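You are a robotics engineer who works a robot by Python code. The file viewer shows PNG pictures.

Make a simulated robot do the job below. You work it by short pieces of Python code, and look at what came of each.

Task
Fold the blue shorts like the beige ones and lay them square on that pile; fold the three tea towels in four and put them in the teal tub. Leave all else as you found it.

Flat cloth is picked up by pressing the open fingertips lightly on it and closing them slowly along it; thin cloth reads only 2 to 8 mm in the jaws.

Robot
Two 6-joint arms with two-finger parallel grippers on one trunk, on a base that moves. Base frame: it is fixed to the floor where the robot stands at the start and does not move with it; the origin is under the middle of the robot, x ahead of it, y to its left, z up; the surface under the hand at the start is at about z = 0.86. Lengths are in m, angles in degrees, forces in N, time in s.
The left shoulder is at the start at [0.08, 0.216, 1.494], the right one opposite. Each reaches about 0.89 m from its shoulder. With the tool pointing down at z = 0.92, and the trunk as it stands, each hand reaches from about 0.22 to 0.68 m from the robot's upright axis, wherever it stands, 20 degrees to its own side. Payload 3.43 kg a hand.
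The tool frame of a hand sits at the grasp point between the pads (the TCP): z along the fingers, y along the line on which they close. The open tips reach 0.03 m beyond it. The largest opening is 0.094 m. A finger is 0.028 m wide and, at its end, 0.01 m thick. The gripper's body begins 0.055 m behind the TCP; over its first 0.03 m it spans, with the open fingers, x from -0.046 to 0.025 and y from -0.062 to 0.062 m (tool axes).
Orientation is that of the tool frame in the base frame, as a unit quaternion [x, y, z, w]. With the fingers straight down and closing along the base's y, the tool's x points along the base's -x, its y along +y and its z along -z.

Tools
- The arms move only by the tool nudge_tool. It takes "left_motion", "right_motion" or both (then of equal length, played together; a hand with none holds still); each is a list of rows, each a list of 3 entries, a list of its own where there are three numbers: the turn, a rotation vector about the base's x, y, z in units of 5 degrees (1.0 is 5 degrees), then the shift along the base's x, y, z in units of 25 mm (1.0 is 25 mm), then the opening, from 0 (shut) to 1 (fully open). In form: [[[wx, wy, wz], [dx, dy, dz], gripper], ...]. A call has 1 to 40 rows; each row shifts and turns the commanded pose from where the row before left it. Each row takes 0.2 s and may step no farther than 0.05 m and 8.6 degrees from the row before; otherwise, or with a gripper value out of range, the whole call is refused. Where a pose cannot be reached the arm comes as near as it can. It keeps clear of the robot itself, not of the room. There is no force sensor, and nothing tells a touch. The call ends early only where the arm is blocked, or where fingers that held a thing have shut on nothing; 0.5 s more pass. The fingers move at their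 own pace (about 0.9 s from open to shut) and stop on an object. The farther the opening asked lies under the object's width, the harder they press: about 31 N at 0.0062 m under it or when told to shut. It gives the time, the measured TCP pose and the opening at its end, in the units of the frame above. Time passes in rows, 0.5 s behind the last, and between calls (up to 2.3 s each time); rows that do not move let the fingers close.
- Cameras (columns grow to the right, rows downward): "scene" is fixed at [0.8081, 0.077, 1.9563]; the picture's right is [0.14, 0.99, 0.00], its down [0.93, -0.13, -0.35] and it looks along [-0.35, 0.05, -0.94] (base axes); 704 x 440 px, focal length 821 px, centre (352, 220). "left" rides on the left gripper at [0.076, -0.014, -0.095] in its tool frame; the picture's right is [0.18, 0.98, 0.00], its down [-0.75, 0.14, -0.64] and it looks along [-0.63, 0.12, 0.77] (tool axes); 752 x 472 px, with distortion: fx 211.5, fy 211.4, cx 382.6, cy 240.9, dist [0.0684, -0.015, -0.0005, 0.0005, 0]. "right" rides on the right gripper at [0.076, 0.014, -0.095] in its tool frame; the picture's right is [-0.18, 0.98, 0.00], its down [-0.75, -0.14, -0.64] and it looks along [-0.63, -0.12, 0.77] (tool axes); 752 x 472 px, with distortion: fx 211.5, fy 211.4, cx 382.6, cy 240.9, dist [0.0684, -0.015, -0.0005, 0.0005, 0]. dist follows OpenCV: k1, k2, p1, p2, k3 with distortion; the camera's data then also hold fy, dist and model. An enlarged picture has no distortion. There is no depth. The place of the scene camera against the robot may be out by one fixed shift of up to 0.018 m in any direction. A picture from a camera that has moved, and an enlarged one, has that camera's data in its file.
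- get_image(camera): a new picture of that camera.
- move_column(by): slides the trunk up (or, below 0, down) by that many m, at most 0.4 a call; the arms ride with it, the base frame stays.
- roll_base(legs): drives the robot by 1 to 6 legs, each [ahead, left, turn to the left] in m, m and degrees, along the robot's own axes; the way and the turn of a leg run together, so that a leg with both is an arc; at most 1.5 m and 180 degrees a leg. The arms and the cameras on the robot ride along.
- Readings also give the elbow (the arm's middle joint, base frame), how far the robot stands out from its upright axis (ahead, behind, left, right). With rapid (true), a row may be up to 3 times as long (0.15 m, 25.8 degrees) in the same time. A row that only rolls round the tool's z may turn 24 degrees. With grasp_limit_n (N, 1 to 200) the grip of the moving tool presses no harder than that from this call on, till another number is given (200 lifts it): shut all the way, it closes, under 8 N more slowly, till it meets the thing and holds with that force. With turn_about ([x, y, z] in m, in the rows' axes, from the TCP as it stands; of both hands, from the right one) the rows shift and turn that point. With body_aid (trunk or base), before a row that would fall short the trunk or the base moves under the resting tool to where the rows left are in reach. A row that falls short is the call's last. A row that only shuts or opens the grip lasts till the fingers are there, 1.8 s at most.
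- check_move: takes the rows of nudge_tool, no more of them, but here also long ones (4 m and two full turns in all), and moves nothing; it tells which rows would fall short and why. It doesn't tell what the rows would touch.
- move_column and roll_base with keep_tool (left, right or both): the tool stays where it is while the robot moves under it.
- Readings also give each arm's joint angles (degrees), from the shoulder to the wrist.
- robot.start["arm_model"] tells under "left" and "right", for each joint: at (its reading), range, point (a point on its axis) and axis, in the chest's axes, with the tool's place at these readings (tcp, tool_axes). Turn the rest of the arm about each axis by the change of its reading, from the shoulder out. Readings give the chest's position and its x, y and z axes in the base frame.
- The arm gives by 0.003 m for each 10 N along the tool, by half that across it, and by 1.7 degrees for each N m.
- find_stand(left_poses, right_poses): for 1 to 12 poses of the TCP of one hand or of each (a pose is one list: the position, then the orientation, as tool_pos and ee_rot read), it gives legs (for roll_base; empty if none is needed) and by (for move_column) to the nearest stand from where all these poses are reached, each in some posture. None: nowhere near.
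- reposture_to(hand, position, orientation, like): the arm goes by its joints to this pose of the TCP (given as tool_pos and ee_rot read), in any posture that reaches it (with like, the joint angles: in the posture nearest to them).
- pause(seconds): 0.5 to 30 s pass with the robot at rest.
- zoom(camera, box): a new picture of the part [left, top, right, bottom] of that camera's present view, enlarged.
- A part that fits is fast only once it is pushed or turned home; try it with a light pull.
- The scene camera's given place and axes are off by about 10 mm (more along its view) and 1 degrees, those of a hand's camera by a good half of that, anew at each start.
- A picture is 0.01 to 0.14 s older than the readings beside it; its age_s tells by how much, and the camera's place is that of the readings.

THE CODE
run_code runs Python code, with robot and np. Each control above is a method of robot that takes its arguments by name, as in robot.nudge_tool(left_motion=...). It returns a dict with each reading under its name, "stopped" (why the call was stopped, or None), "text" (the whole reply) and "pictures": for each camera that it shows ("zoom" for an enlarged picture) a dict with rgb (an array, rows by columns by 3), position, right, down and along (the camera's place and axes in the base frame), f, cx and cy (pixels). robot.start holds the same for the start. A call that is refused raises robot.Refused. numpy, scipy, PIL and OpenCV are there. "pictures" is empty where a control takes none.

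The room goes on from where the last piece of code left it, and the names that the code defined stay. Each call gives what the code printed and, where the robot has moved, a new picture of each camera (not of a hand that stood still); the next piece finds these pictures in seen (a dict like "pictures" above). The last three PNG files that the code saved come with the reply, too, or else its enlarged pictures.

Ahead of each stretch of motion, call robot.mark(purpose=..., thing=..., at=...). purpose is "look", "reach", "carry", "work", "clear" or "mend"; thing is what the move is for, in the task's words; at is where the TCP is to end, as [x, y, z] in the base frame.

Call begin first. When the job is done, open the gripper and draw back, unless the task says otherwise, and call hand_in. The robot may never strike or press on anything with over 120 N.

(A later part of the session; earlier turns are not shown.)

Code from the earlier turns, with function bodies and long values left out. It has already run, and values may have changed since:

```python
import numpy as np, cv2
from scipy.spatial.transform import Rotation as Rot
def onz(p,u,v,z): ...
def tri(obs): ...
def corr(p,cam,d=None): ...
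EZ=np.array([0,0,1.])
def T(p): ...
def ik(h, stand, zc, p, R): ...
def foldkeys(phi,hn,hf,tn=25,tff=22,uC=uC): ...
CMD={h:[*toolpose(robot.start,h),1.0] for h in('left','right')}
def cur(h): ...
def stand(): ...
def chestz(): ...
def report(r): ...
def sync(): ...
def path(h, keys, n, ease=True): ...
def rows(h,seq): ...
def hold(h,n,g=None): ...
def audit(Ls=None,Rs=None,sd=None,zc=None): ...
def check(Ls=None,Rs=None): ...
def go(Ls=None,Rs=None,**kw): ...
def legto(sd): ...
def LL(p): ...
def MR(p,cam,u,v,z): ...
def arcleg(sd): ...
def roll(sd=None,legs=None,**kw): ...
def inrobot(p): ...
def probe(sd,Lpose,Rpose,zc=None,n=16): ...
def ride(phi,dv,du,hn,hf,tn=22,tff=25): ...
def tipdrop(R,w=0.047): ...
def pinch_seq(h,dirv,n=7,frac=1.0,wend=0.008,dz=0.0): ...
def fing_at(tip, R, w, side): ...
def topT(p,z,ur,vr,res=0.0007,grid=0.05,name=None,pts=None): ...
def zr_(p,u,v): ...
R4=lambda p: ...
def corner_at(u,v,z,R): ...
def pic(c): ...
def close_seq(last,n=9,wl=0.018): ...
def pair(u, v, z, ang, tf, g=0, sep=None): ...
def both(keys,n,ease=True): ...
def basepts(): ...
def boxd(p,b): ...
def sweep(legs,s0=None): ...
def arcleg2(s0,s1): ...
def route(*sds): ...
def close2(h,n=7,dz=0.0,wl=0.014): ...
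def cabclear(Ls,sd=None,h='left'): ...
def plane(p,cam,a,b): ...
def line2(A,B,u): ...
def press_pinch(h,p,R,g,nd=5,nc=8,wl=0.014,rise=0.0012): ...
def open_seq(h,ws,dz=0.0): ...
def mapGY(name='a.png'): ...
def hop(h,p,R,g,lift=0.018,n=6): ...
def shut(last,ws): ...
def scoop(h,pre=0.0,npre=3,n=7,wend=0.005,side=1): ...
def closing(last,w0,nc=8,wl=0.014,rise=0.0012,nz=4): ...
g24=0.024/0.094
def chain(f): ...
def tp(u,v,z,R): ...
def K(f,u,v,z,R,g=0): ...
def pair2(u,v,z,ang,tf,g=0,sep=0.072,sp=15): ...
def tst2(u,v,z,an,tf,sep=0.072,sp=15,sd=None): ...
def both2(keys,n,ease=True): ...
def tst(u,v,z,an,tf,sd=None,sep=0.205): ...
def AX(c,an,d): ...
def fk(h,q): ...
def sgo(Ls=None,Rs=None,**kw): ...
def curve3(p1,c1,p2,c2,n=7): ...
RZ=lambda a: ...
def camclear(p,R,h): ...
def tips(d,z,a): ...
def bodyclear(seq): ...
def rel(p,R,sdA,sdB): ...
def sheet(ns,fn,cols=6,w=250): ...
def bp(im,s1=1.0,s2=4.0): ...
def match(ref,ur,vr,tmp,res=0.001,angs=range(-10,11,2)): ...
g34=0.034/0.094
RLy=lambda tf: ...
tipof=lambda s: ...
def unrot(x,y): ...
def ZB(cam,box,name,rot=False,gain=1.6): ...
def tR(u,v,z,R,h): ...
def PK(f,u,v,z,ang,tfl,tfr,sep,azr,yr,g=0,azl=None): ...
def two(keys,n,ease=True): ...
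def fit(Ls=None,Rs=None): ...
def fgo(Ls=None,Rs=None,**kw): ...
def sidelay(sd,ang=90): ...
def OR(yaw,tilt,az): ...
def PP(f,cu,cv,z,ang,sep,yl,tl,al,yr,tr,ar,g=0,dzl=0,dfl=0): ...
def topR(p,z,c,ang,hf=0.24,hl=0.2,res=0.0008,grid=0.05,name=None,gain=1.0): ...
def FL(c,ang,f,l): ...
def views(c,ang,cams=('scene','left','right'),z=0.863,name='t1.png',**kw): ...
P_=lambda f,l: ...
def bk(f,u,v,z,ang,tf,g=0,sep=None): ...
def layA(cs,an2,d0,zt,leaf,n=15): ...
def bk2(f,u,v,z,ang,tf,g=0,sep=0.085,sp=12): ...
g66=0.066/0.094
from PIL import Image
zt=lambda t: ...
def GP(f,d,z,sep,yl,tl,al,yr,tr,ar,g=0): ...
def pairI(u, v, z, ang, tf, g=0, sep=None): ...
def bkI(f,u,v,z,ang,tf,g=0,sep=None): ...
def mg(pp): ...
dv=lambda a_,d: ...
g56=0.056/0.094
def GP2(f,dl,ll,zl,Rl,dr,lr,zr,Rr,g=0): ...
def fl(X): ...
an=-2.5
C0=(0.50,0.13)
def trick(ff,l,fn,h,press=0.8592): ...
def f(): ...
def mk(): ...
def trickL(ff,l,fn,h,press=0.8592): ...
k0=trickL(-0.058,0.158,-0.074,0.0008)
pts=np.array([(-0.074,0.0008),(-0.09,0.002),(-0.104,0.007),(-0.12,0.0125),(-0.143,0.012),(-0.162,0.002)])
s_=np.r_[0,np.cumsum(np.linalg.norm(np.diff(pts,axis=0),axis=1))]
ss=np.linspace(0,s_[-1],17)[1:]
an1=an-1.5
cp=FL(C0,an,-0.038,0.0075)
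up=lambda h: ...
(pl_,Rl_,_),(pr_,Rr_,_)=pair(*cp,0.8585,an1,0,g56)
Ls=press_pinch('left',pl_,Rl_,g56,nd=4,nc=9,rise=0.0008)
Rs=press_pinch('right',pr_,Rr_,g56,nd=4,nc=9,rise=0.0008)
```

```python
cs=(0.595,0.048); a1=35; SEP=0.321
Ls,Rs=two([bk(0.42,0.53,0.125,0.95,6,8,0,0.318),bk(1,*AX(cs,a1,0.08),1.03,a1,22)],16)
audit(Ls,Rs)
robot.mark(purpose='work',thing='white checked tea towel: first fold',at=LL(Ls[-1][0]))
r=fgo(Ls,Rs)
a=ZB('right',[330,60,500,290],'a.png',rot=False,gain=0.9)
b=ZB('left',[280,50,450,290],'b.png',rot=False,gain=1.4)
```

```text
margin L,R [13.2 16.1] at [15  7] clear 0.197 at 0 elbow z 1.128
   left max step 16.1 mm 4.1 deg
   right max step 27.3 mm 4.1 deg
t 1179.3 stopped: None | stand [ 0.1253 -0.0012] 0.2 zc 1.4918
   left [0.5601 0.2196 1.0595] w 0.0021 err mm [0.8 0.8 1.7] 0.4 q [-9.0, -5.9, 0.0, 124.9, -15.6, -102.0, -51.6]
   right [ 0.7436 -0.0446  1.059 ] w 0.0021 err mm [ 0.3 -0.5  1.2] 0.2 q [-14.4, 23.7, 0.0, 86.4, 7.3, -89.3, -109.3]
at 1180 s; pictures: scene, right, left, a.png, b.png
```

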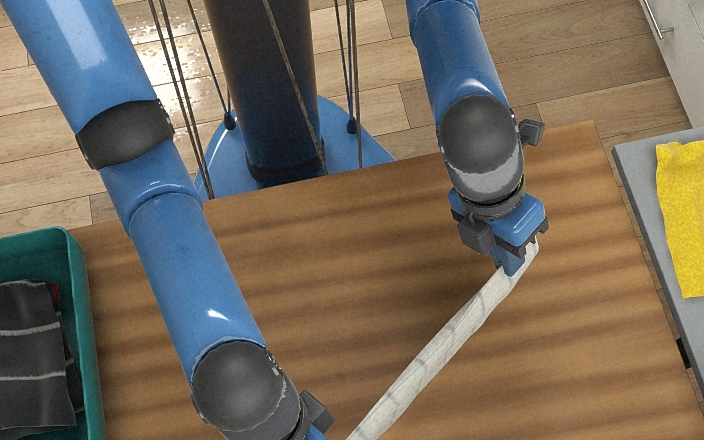

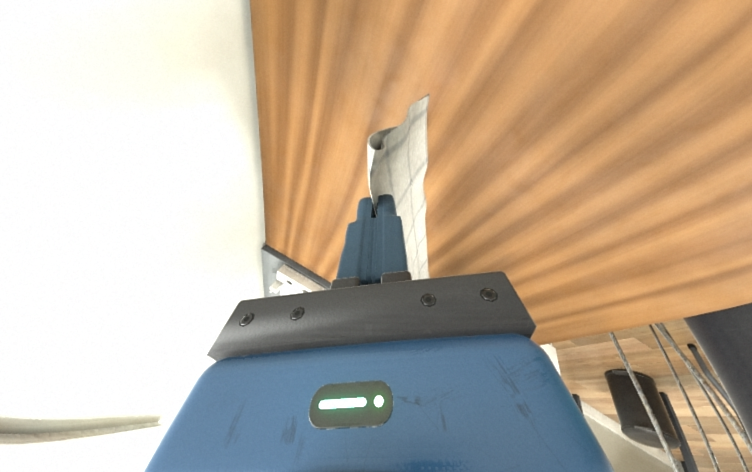

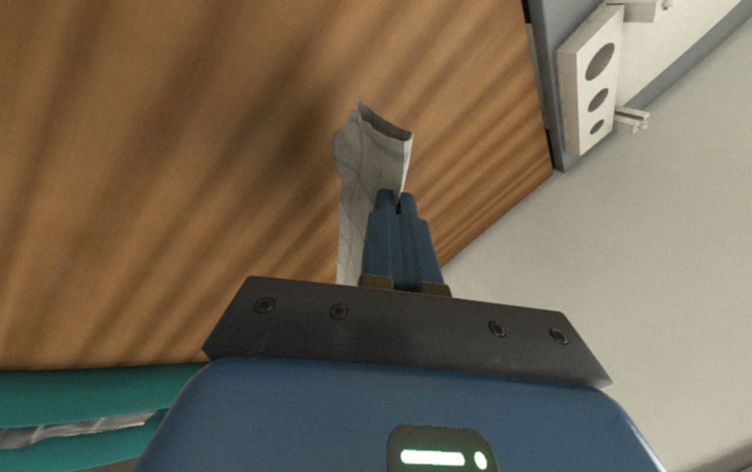

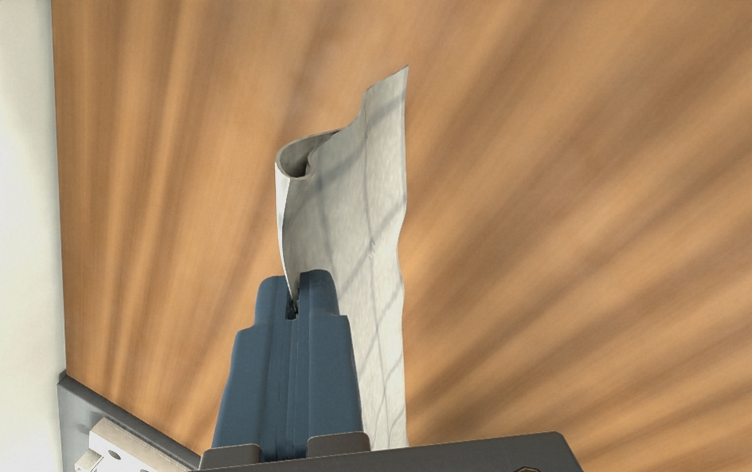

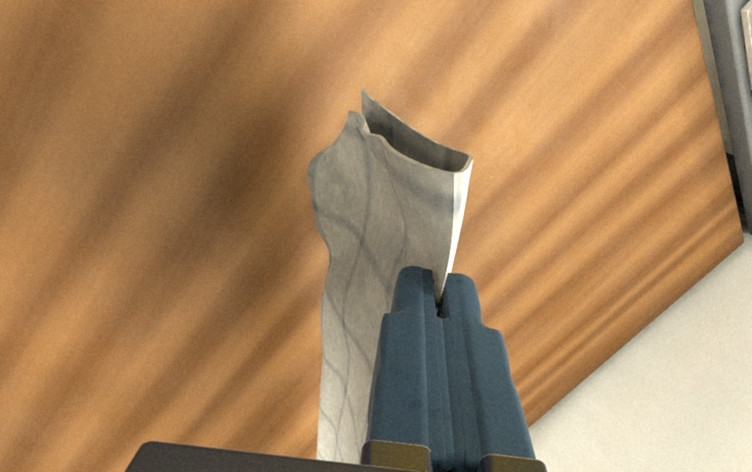

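```python
keys=[bk(0.16,*AX(cs,a1,0.074),0.999,a1,24),bk(0.42,*AX(cs,a1,0.025),0.974,a1,28),bk(0.74,*AX(cs,a1,-0.04),0.918,a1,32),bk(1,*AX(cs,a1,-0.082),0.876,a1,34)]
Ls,Rs=two(keys,14)
def f():
    CMD['left']=list(Ls[-1]); CMD['right']=list(Rs[-1])
    a=[(Ls[-1][0],Ls[-1][1],x) for x in(0.15,g24,g24)]; b=[(Rs[-1][0],Rs[-1][1],x) for x in(0.15,g24,g24)]
    CMD['left']=list(a[-1]); CMD['right']=list(b[-1])
    c,d=two([bk(0.5,*AX(cs,a1,-0.102),0.897,a1,28,g24),bk(1,*AX(cs,a1,-0.085),0.95,a1,12,g34)],7)
    return a+c,b+d
a_,b_=chain(f); Ls+=a_; Rs+=b_
audit(Ls,Rs); print(min(ik('left',stand(),chestz(),p,R)['q'][0] for p,R,g in Ls))
robot.mark(purpose='work',thing='white checked tea towel: first fold',at=LL(Ls[13][0]))
r=fgo(Ls,Rs)
views(AX(cs,a1,-0.025),a1,hf=0.13,hl=0.25,res=0.0009,gain=1.0)
ps=ZB('scene',[250,220,560,440],'c.png',False,1.05)
```

```text
margin L,R [15.5 20.7] at [ 0 23] clear 0.169 at 18 elbow z 1.128
   left max step 25.4 mm 5.2 deg
   right max step 25.4 mm 5.2 deg
-54.13725798441526
t 1186.9 stopped: None | stand [ 0.1252 -0.0012] 0.2 zc 1.4918
   left [0.4282 0.1285 0.981 ] w 0.0322 err mm [-0.2  1.4  1.7] 0.5 q [-32.1, -21.1, 0.0, 125.1, -11.6, -98.7, -25.2]
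   right [ 0.6114 -0.1354  0.9813] w 0.0351 err mm [-1.   0.3  2. ] 0.4 q [-7.8, 3.7, 0.0, 101.9, 5.2, -95.0, -116.4]
at 1187 s; pictures: scene, right, left, t1.png, c.png
```

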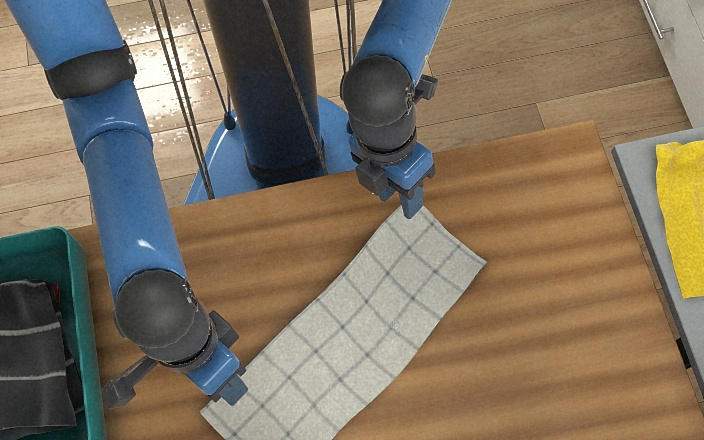

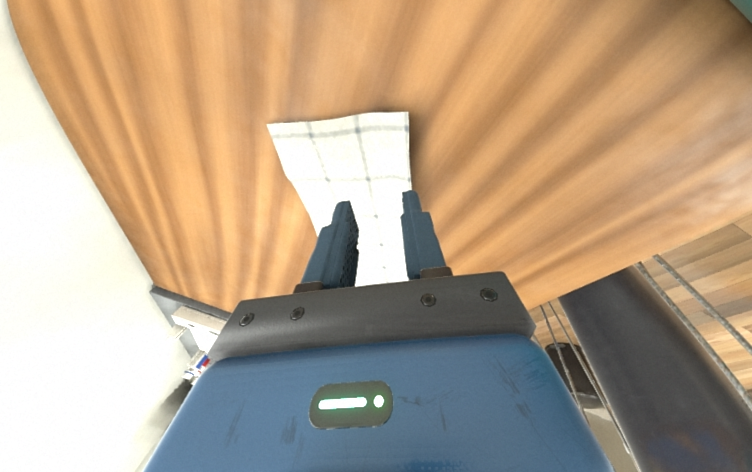

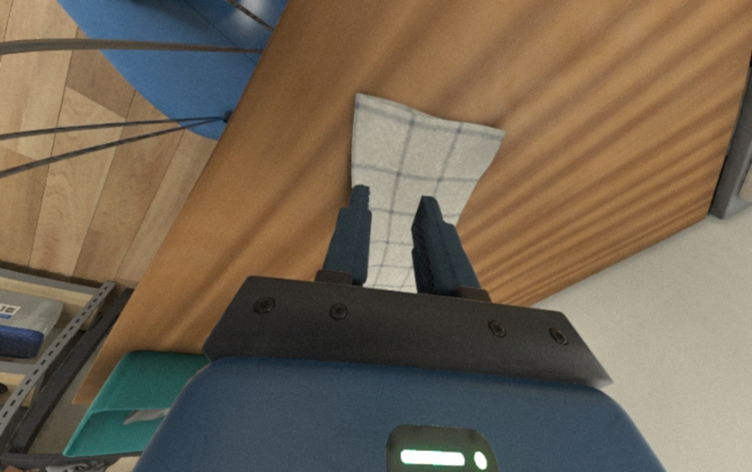

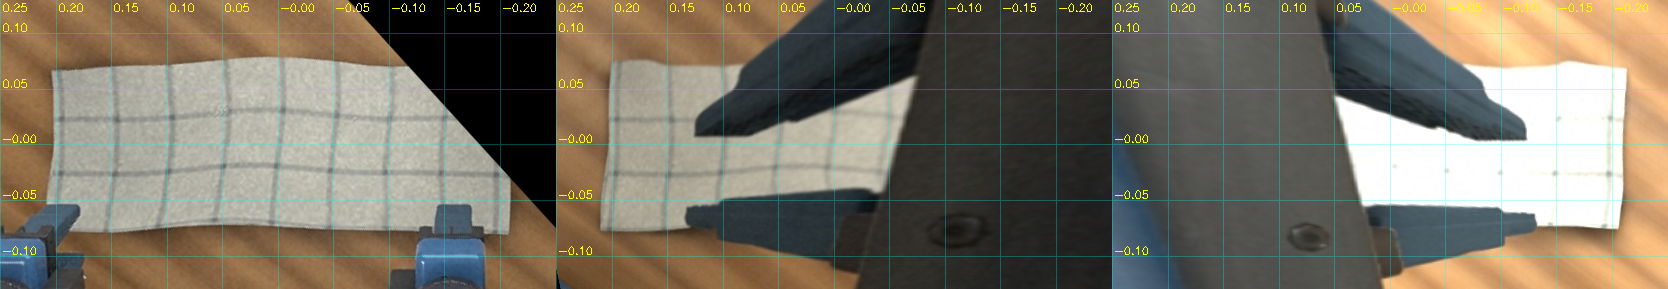

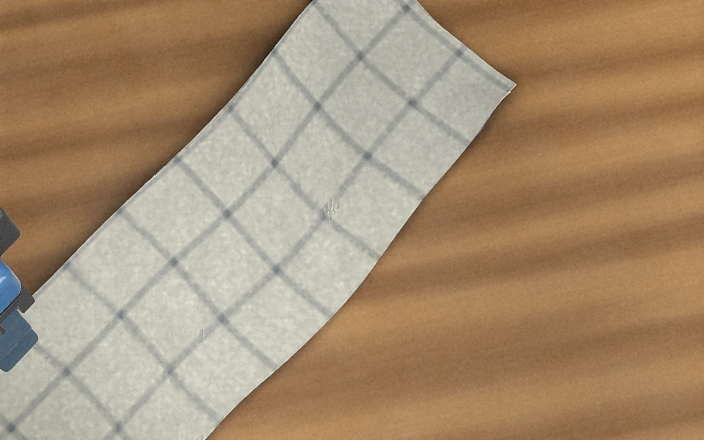

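```python
a3=a1-90; c2=FL(AX(cs,a1,-0.025),a1,0.003,-0.002); print(c2)
kl=K(0.5,0.53,0.12,0.955,OR(-100,8,-30),0.55); kr=K(0.5,0.585,-0.085,0.955,OR(80,8,30),0.55)
Ls,Rs=two([(kl,kr),bk2(1,*c2,0.895,a3,0,g66)],15,ease=False)
audit(Ls,Rs)
robot.mark(purpose='reach',thing='white checked tea towel: middle of the strip',at=LL(Ls[-1][0]))
r=fgo(Ls,Rs)
views(c2,a3,hf=0.24,hl=0.14,gain=0.95)
```

```text
(np.float64(0.5781258078983442), np.float64(0.03374301431169901))
margin L,R [13.5 16.1] at [10  7] clear 0.033 at 14 elbow z 1.128
   left max step 20.6 mm 6.5 deg
   right max step 20.5 mm 6.1 deg
t 1190.4 stopped: None | stand [ 0.1253 -0.0012] 0.2 zc 1.4918
   left [0.6177 0.063  0.9259] w 0.0663 err mm [-0.5  1.3  1.6] 0.5 q [-16.6, 18.4, 0.0, 72.4, 9.5, -97.9, -127.2]
   right [0.5376 0.0057 0.9258] w 0.0663 err mm [-0.6 -0.2  1.5] 0.4 q [-32.5, -0.3, 0.0, 96.5, 0.7, -84.3, -2.7]
at 1190 s; pictures: scene, right, left, t1.png
```

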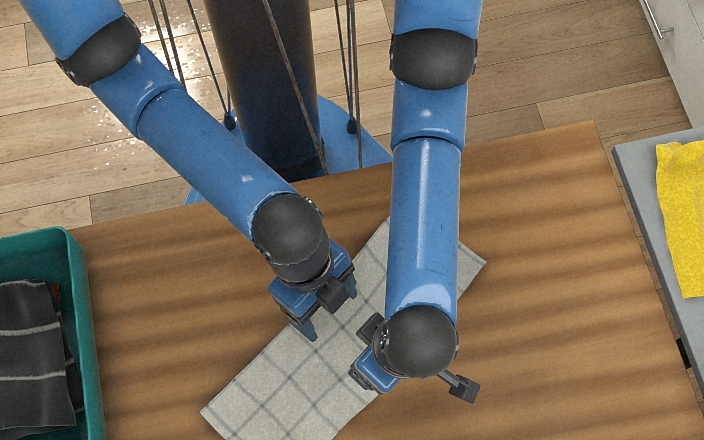

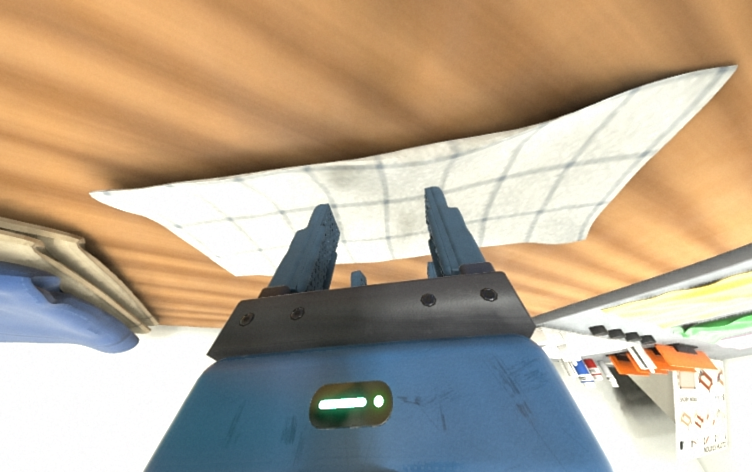

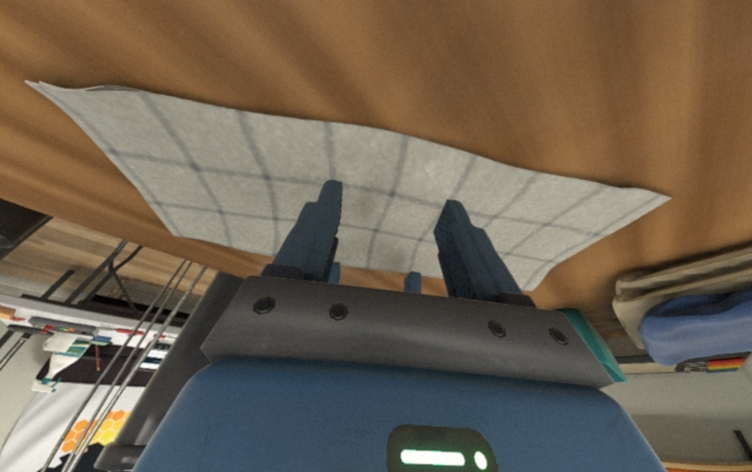

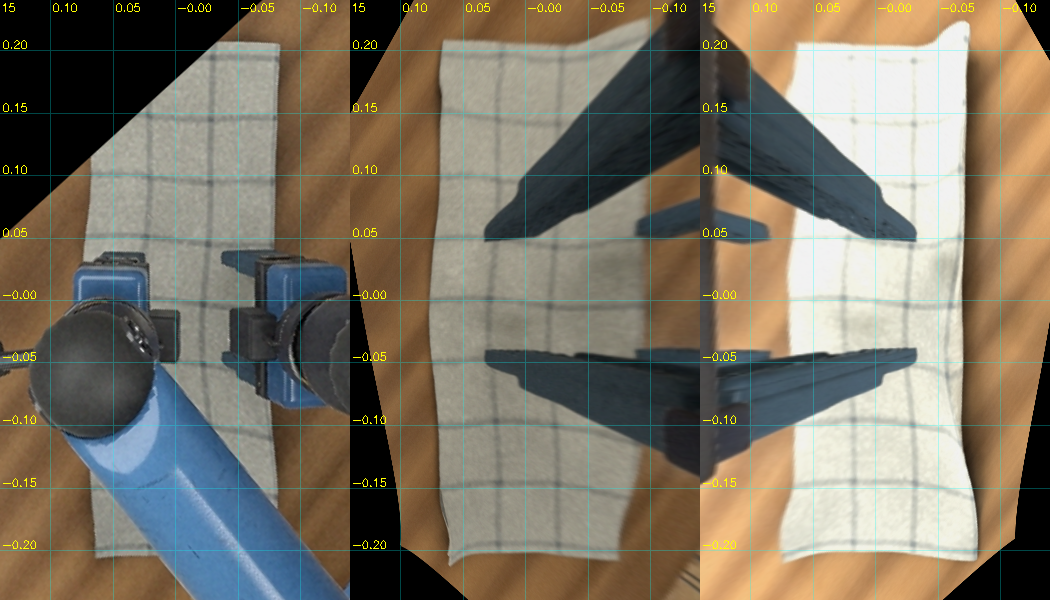

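```python
c2=FL(c2,a3,0.0005,-0.002)
(pl_,Rl_,_),(pr_,Rr_,_)=pair2(*c2,0.8610,a3,0,g66,0.087,12)
Ls=press_pinch('left',pl_,Rl_,g66,nd=5,nc=9,wl=0.016,rise=0.0008); Rs=press_pinch('right',pr_,Rr_,g66,nd=5,nc=9,wl=0.016,rise=0.0008)
robot.mark(purpose='reach',thing='white checked tea towel: pinch the middle of the strip',at=LL(pl_))
r=fgo(Ls,Rs)
Ls,Rs=two([bk2(0.35,0.58,0.035,0.96,-52,10,0,0.088),bk2(0.65,0.62,0.015,1.07,-34,28,0,0.089),bk2(1,0.655,-0.026,1.15,0,36,0,0.09)],18)
audit(Ls,Rs)
a=ZB('right',[320,150,440,240],'a.png',rot=True,gain=0.9)
b=ZB('left',[335,145,465,240],'b.png',rot=True,gain=1.4)
```

```text
t 1197.3 stopped: None | stand [ 0.1253 -0.0012] 0.2 zc 1.4918
   left [0.6175 0.0616 0.8948] w 0.0125 err mm [-0.1  0.9  3.7] 0.6 q [-16.6, 19.5, 0.0, 64.9, 9.9, -91.9, -128.7]
   right [0.536  0.0041 0.8945] w 0.0034 err mm [-0.1  0.5  3.4] 0.3 q [-32.4, -0.4, 0.0, 90.9, 0.8, -78.5, -2.8]
margin L,R [10.8 13.8] at [7 9] clear 0.035 at 1 elbow z 1.13
   left max step 27.4 mm 6.9 deg
   right max step 30.2 mm 6.9 deg
at 1197 s; pictures: scene, right, left, a.png, b.png
```

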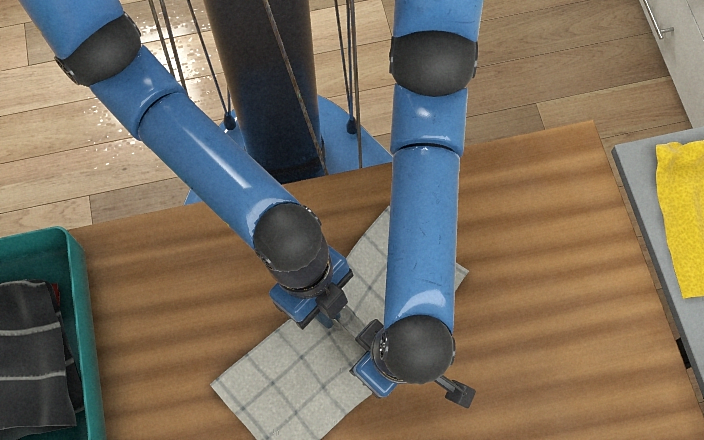

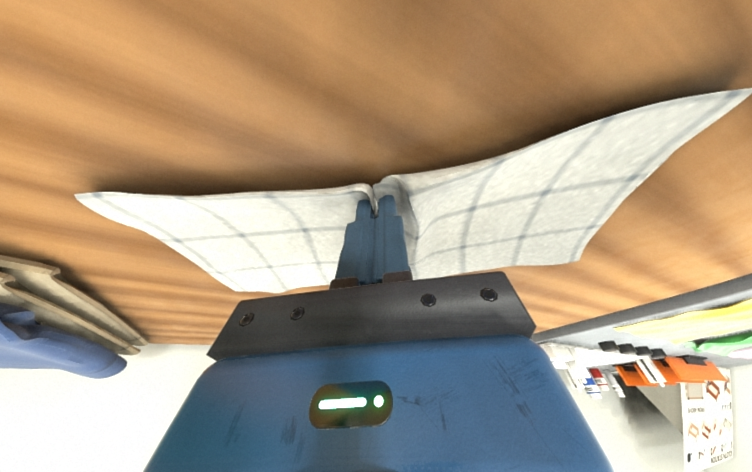

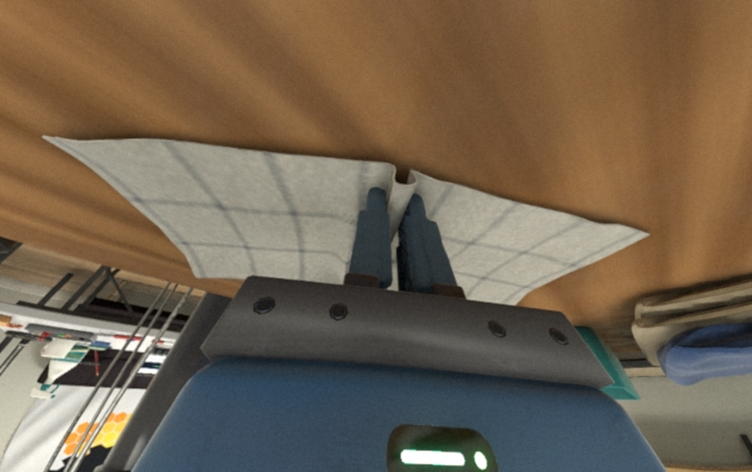

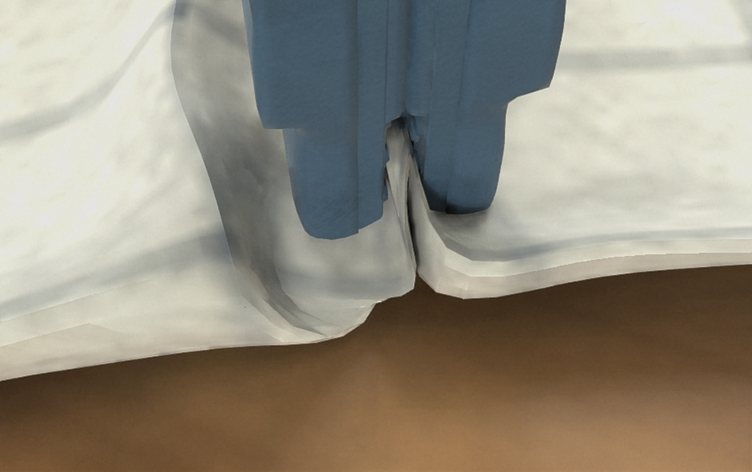

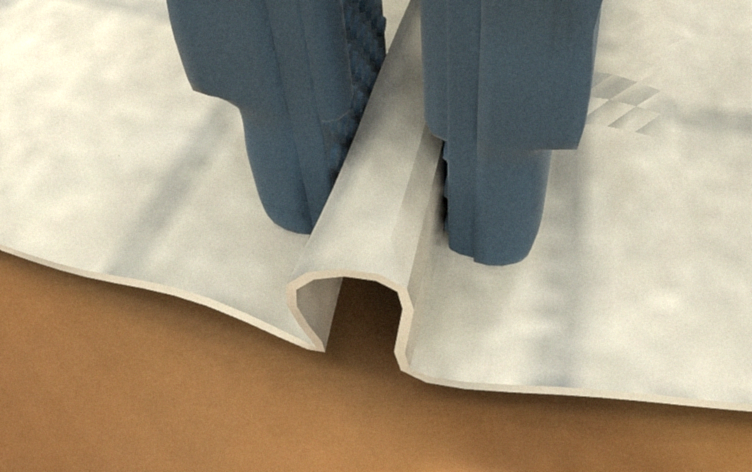

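```python
robot.mark(purpose='work',thing='white checked tea towel: second fold',at=LL(Ls[-1][0]))
r=fgo(Ls,Rs)
a=ZB('right',[320,20,600,290],'a.png',rot=False,gain=0.95)
b=ZB('left',[190,0,450,290],'b.png',rot=False,gain=1.4)
ps=ZB('scene',[215,325,405,440],'c.png',False,1.05)
```

```text
t 1201.4 stopped: None | stand [ 0.1253 -0.0012] 0.2 zc 1.4918
   left [0.6373 0.0249 1.177 ] w 0.012 err mm [-0.4 -0.4  3.3] 0.6 q [-26.0, 9.7, 0.0, 125.1, -3.9, -96.8, -69.3]
   right [ 0.6376 -0.0775  1.1765] w 0.0034 err mm [-0.1 -0.3  2.8] 0.4 q [-16.0, 6.8, 0.0, 129.1, 2.4, -98.1, -77.0]
at 1203 s; pictures: scene, right, left, a.png, b.png, c.png
```

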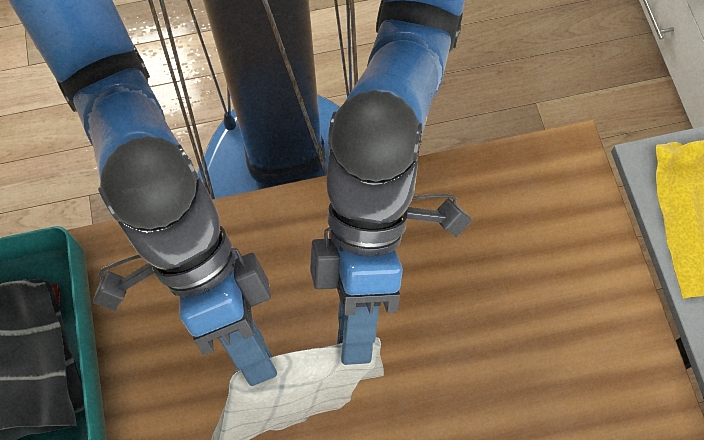

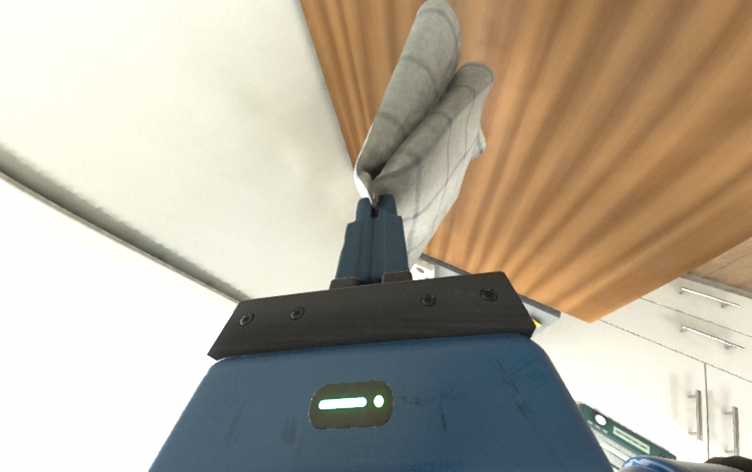

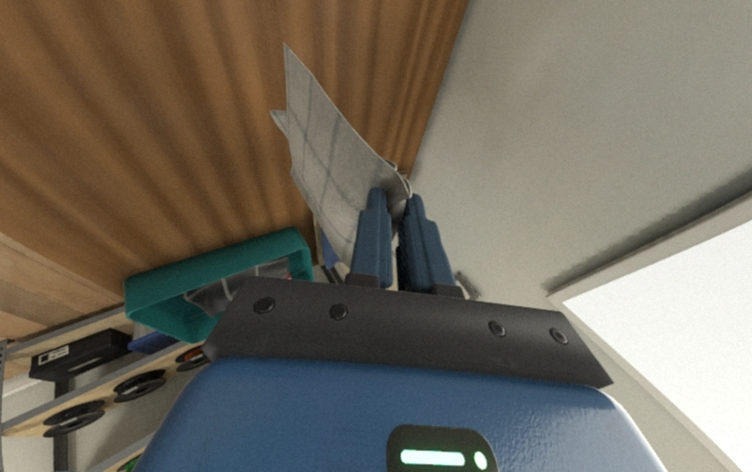

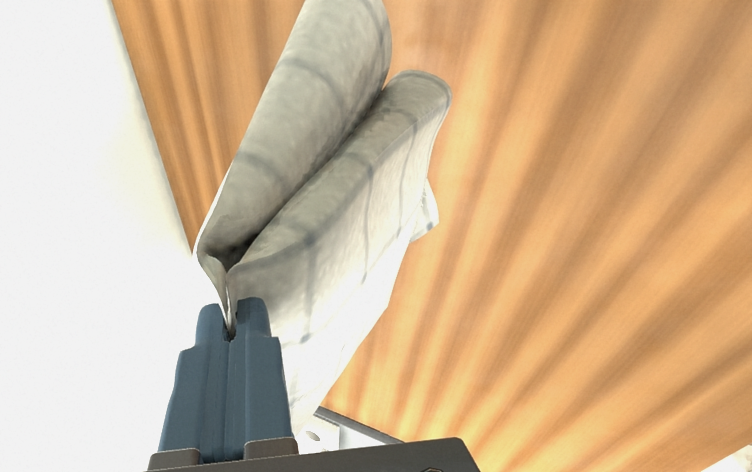

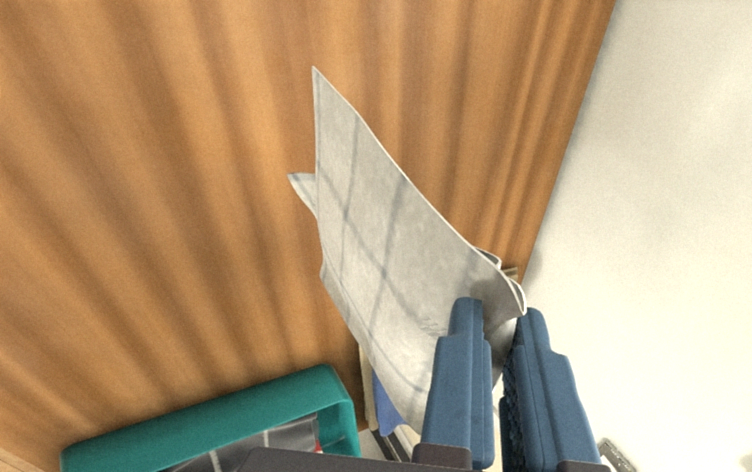

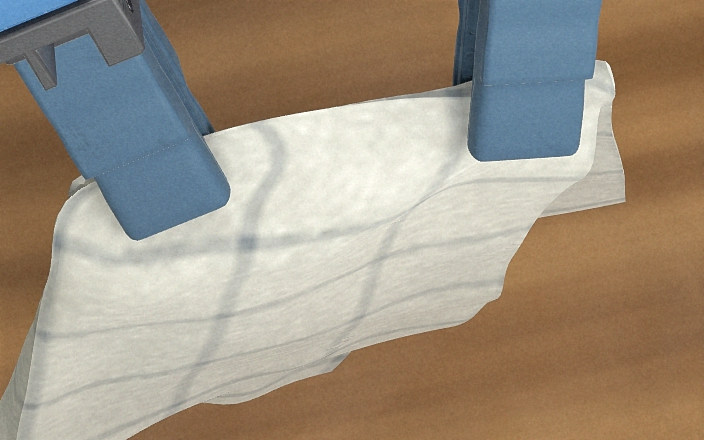

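```python
pl=corr(pic('left'),'left'); pr=corr(pic('right'),'right'); psf=corr(pic('scene'),'scene')
X,e=tri([(b,313,66),(ps,625,201)]); print('near leaf left corner',T(X),e)
X,e=tri([(b,289,175),(ps,500,297)]); print('far leaf left corner',T(X),e)
X,e=tri([(b,289,175),(a,437,222)]); print('far leaf left corner (right cam)',T(X),e)
for z in(0.95,0.965,0.98): print(z,'far leaf right',T(onz(pr,437,2,z)),T(onz(pr,458,25,z)),'near leaf right',T(onz(pr,490,70,z)),T(onz(pr,470,63,z)))
X,e=tri([(a,300,66),(ps,30,410)]); print('far fold edge',T(X),e)
X,e=tri([(a,255,162),(ps,38,338)]); print('far fold edge',T(X),e)
```

```text
near leaf left corner [0.6537 0.0548 0.9778] [0.00022343876225416998, 0.00022343876225418564]
far leaf left corner [ 0.6535 -0.0012  0.9423] [0.019535372634107952, 0.01953537263410812]
far leaf left corner (right cam) [ 0.633  -0.0089  0.9523] [0.0031571618745342054, 0.003157161874534341]
0.95 far leaf right [ 0.7114 -0.1429  0.95  ] [ 0.6888 -0.1261  0.95  ] near leaf right [ 0.6509 -0.0913  0.95  ] [ 0.6722 -0.0974  0.95  ]
0.965 far leaf right [ 0.7042 -0.1448  0.965 ] [ 0.6827 -0.1289  0.965 ] near leaf right [ 0.6469 -0.096   0.965 ] [ 0.667  -0.1018  0.965 ]
0.98 far leaf right [ 0.6969 -0.1467  0.98  ] [ 0.6766 -0.1317  0.98  ] near leaf right [ 0.6428 -0.1006  0.98  ] [ 0.6618 -0.1061  0.98  ]
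far fold edge [ 0.6844 -0.1294  1.0451] [0.0032083358334217367, 0.0032083358334217666]
far fold edge [ 0.6735 -0.116   1.1033] [0.004111436806668229, 0.004111436806668193]
at 1203 s; pictures: none, as the robot has not moved
```

```python
vv=0.01
keys=[bk2(0.28,0.668,vv,1.068,0,34,0,0.09),bk2(0.48,0.628,vv,1.028,0,33,0,0.09),bk2(0.76,0.553,vv,0.945,0,28,0,0.09),bk2(1,0.488,vv,0.880,0,20,0,0.09)]
Ls,Rs=two(keys,20)
audit(Ls,Rs)
robot.mark(purpose='mend',thing='white checked tea towel: lay it down to square it',at=LL(Ls[-1][0]))
r=fgo(Ls,Rs)
views((0.57,vv),0,z=0.868,hf=0.15,hl=0.16,res=0.0006,gain=1.0,grid=0.025)
```

```text
margin L,R [19.9 19.2] at [0 0] clear 0.038 at 4 elbow z 1.128
   left max step 24.8 mm 1.6 deg
   right max step 24.8 mm 1.6 deg
t 1207.3 stopped: None | stand [ 0.1253 -0.0012] 0.2 zc 1.4918
   left [0.478  0.0624 0.9102] w 0.012 err mm [-0.1  1.1  2.6] 0.8 q [-29.7, -19.1, 0.0, 108.6, 0.8, -65.8, -62.2]
   right [ 0.4778 -0.0403  0.9098] w 0.0034 err mm [-0.2  0.9  2.2] 0.4 q [-31.8, -18.0, 0.0, 107.9, 0.0, -66.6, -60.6]
at 1207 s; pictures: scene, right, left, t1.png
```

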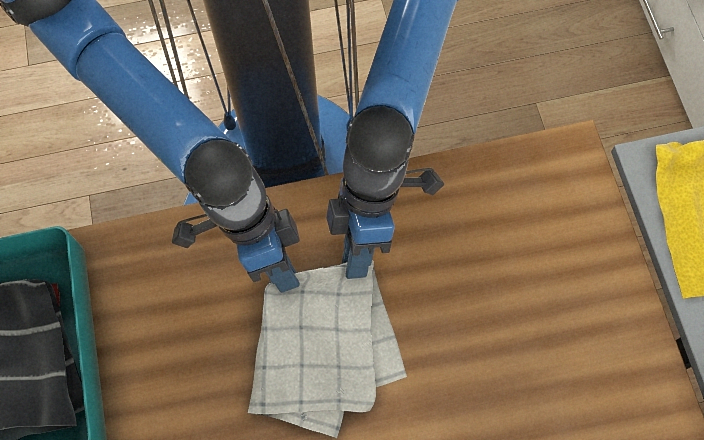

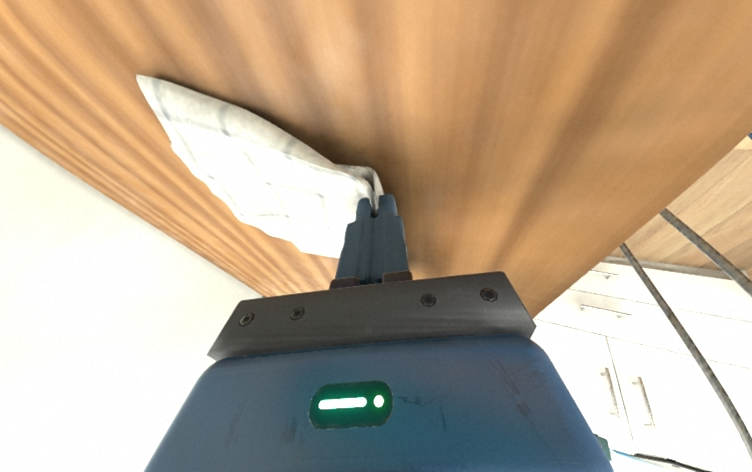

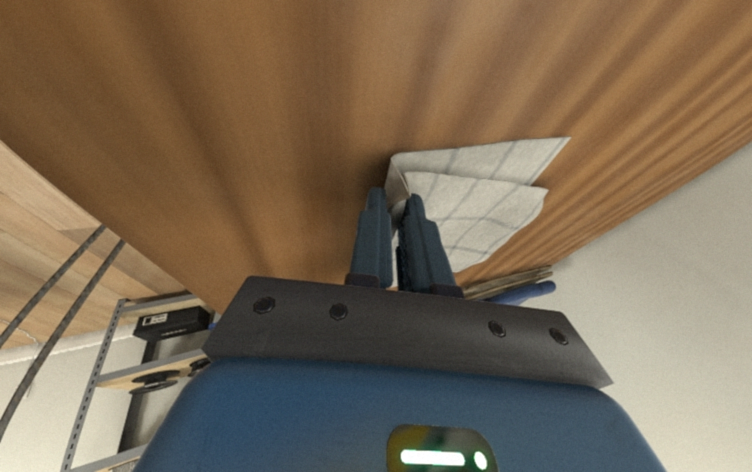

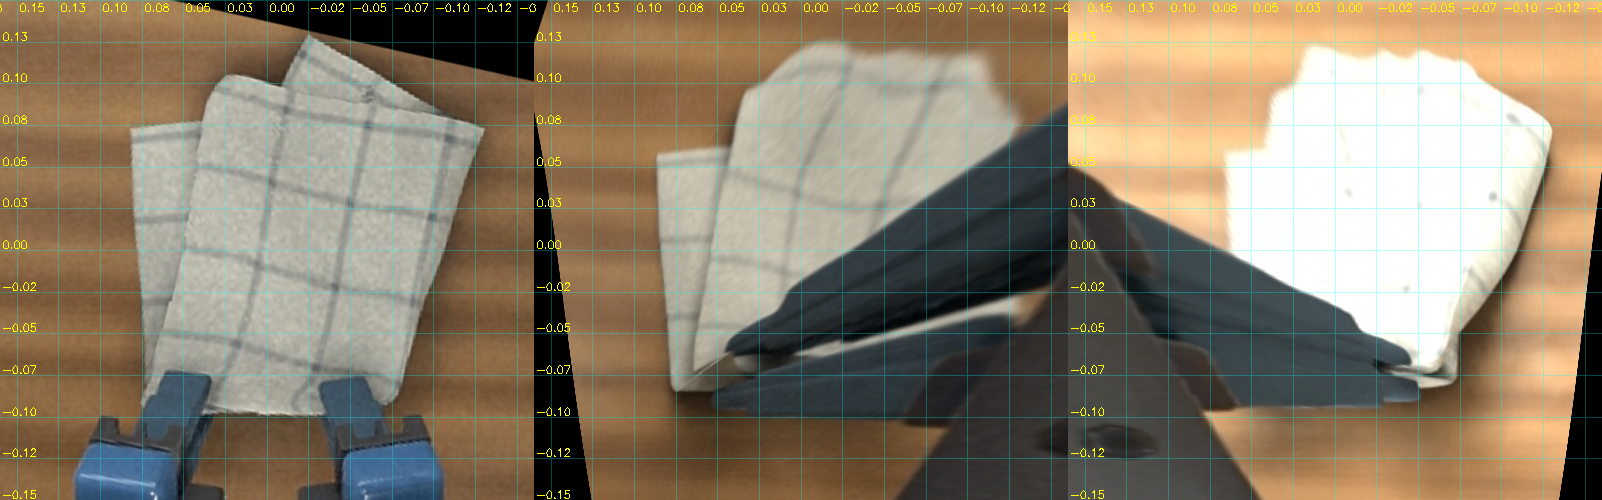

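```python
ps=ZB('scene',[225,255,425,440],'c.png',False,1.05)
b=ZB('left',[370,115,600,280],'b.png',rot=False,gain=1.4)
a=ZB('right',[120,55,400,270],'a.png',rot=False,gain=0.8)
```

```text
at 1207 s; pictures: c.png, b.png, a.png
```

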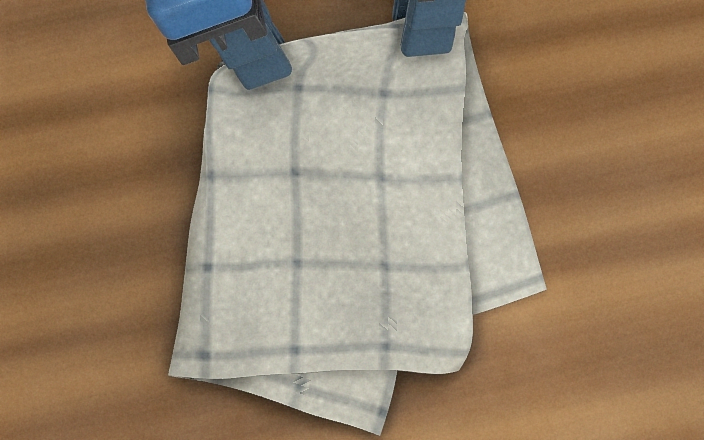

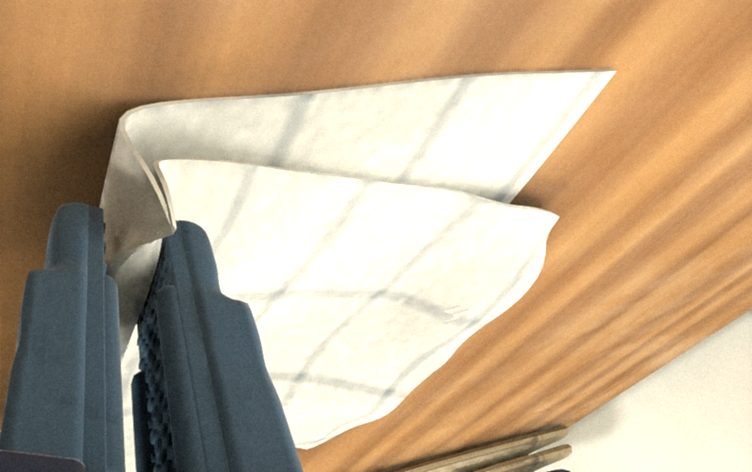

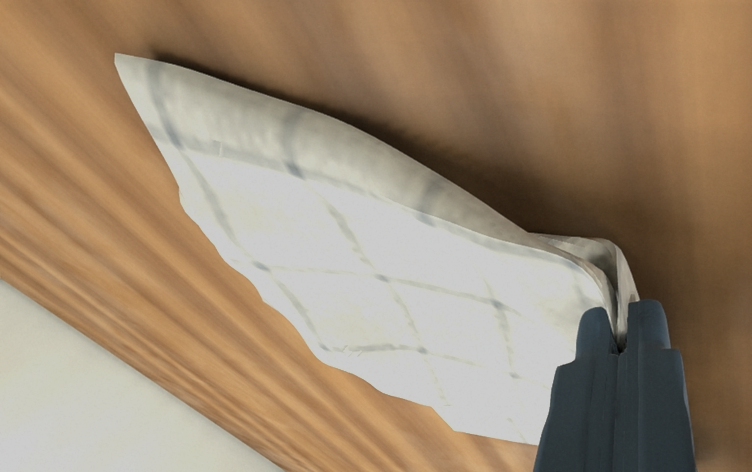

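```python
for nm,s_,r_ in [('end tip',(169,376),(115,53)),('line x end',(207,356),(175,143)),('line x 2',(207,268),(297,172)),('line x 3',(207,180),(425,217)),('2nd line x end',(296,351),(260,267))]:
    X,e=tri([(ps,*s_),(a,*r_)]); print(nm,T(X),np.round(e,4))
```

```text
end tip [ 0.6441 -0.1199  0.867 ] [0. 0.]
line x end [ 0.6392 -0.0969  0.8743] [0.0002 0.0002]
line x 2 [ 0.592  -0.0877  0.8748] [0.0008 0.0008]
line x 3 [ 0.5444 -0.0778  0.8808] [0.0015 0.0015]
2nd line x end [ 0.6477 -0.0494  0.8777] [0.0001 0.0001]
at 1207 s; pictures: none, as the robot has not moved
```

```python
for nm,s_,l_ in [('A',(546,290),(615,72)),('B?',(473,343),(557,214)),('B2?',(458,372),(545,250)),('hem at grid',(466,267),(370,182)),('hem at grid2',(472,345),(478,197))]:
    X,e=tri([(ps,*s_),(b,*l_)]); print(nm,T(X),np.round(e,4))
b2=ZB('left',[500,160,580,235],'b.png',rot=False,gain=1.15)
ps2=ZB('scene',[335,370,415,440],'c.png',False,1.1)
```

```text
A [0.6426 0.0922 0.8604] [0.0003 0.0003]
B? [0.6631 0.0452 0.8686] [0.0006 0.0006]
B2? [0.6752 0.0309 0.8702] [0.0036 0.0036]
hem at grid [0.611  0.0454 0.8365] [0.0095 0.0095]
hem at grid2 [0.6578 0.0402 0.8454] [0.0069 0.0069]
at 1207 s; pictures: b.png, c.png
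```

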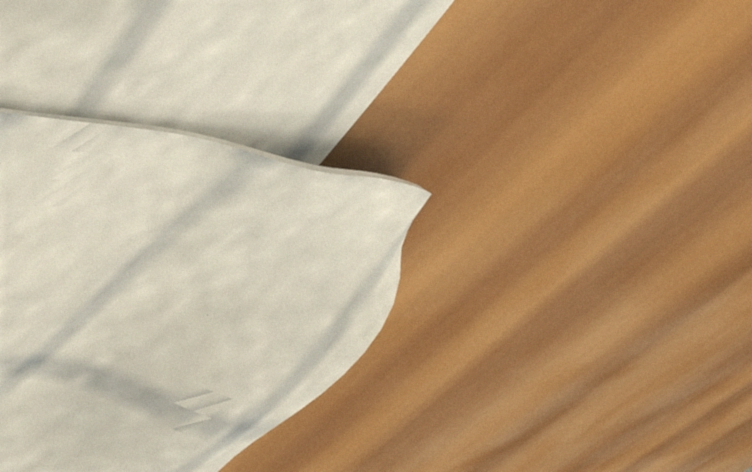

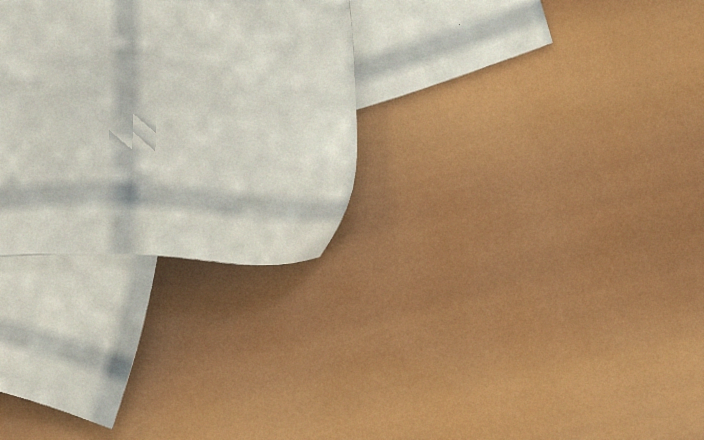

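```python
import inspect
for c in ['scene','left','right']:
    Image.fromarray(pic(c)['rgb']).save(c+'.png')
for h in CMD: print(h,np.round(T(tipof(CMD[h])),3),CMD[h][2])
```

```text
left [0.488 0.055 0.88 ] 0.0
right [ 0.488 -0.035  0.88 ] 0.0
at 1207 s; pictures: scene.png, left.png, right.png
```

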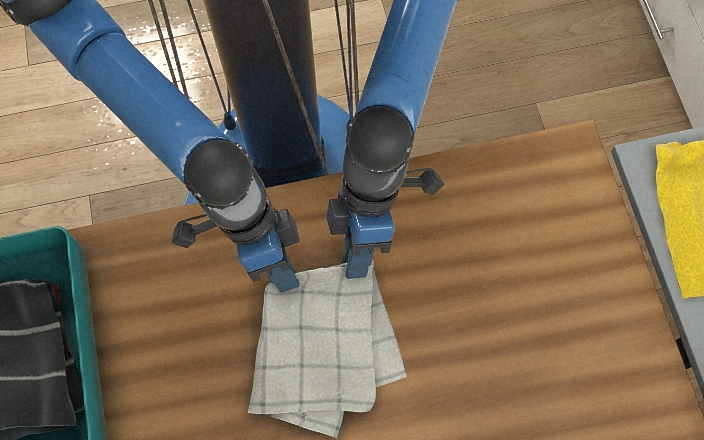

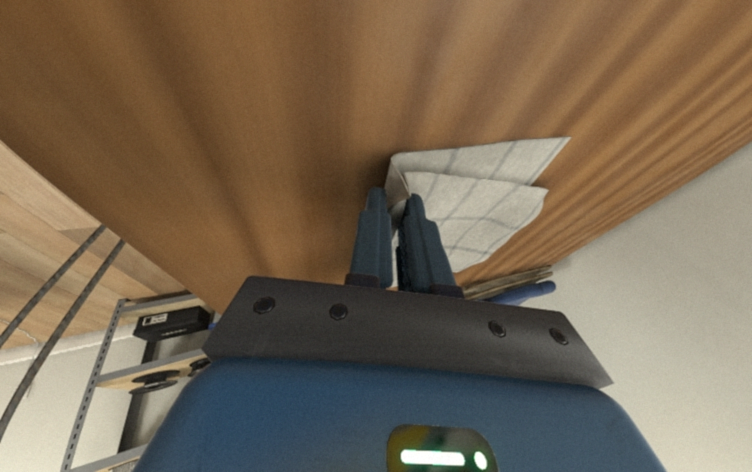

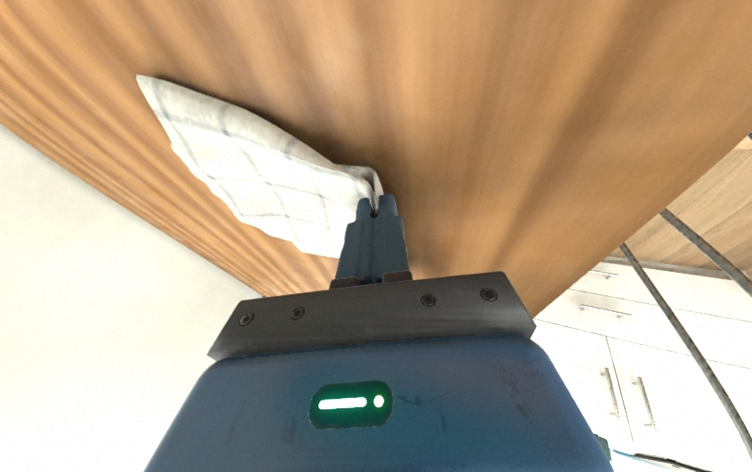

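```python
ps=ZB('scene',[215,250,455,440],'z1.png',rot=True,gain=1.2)
pl=ZB('left',[360,110,600,290],'z2.png',gain=1.2)
im=topR(corr(pic('scene'),'scene'),0.865,(0.58,0.0),0,hf=0.2,hl=0.2,res=0.0005,gain=1.2,name='t1.png')
import linecache
ks=[k for k in linecache.cache if k.startswith('code')]
print(ks[-30:])
```

```text
['code398', 'code399', 'code400', 'code401', 'code402', 'code403', 'code404', 'code405', 'code406', 'code407', 'code408', 'code409', 'code410', 'code411', 'code412', 'code413', 'code414', 'code415', 'code416', 'code417', 'code418', 'code419', 'code420', 'code421', 'code422', 'code423', 'code424', 'code425', 'code426', 'code427']
at 1207 s; pictures: z1.png, z2.png, t1.png
```

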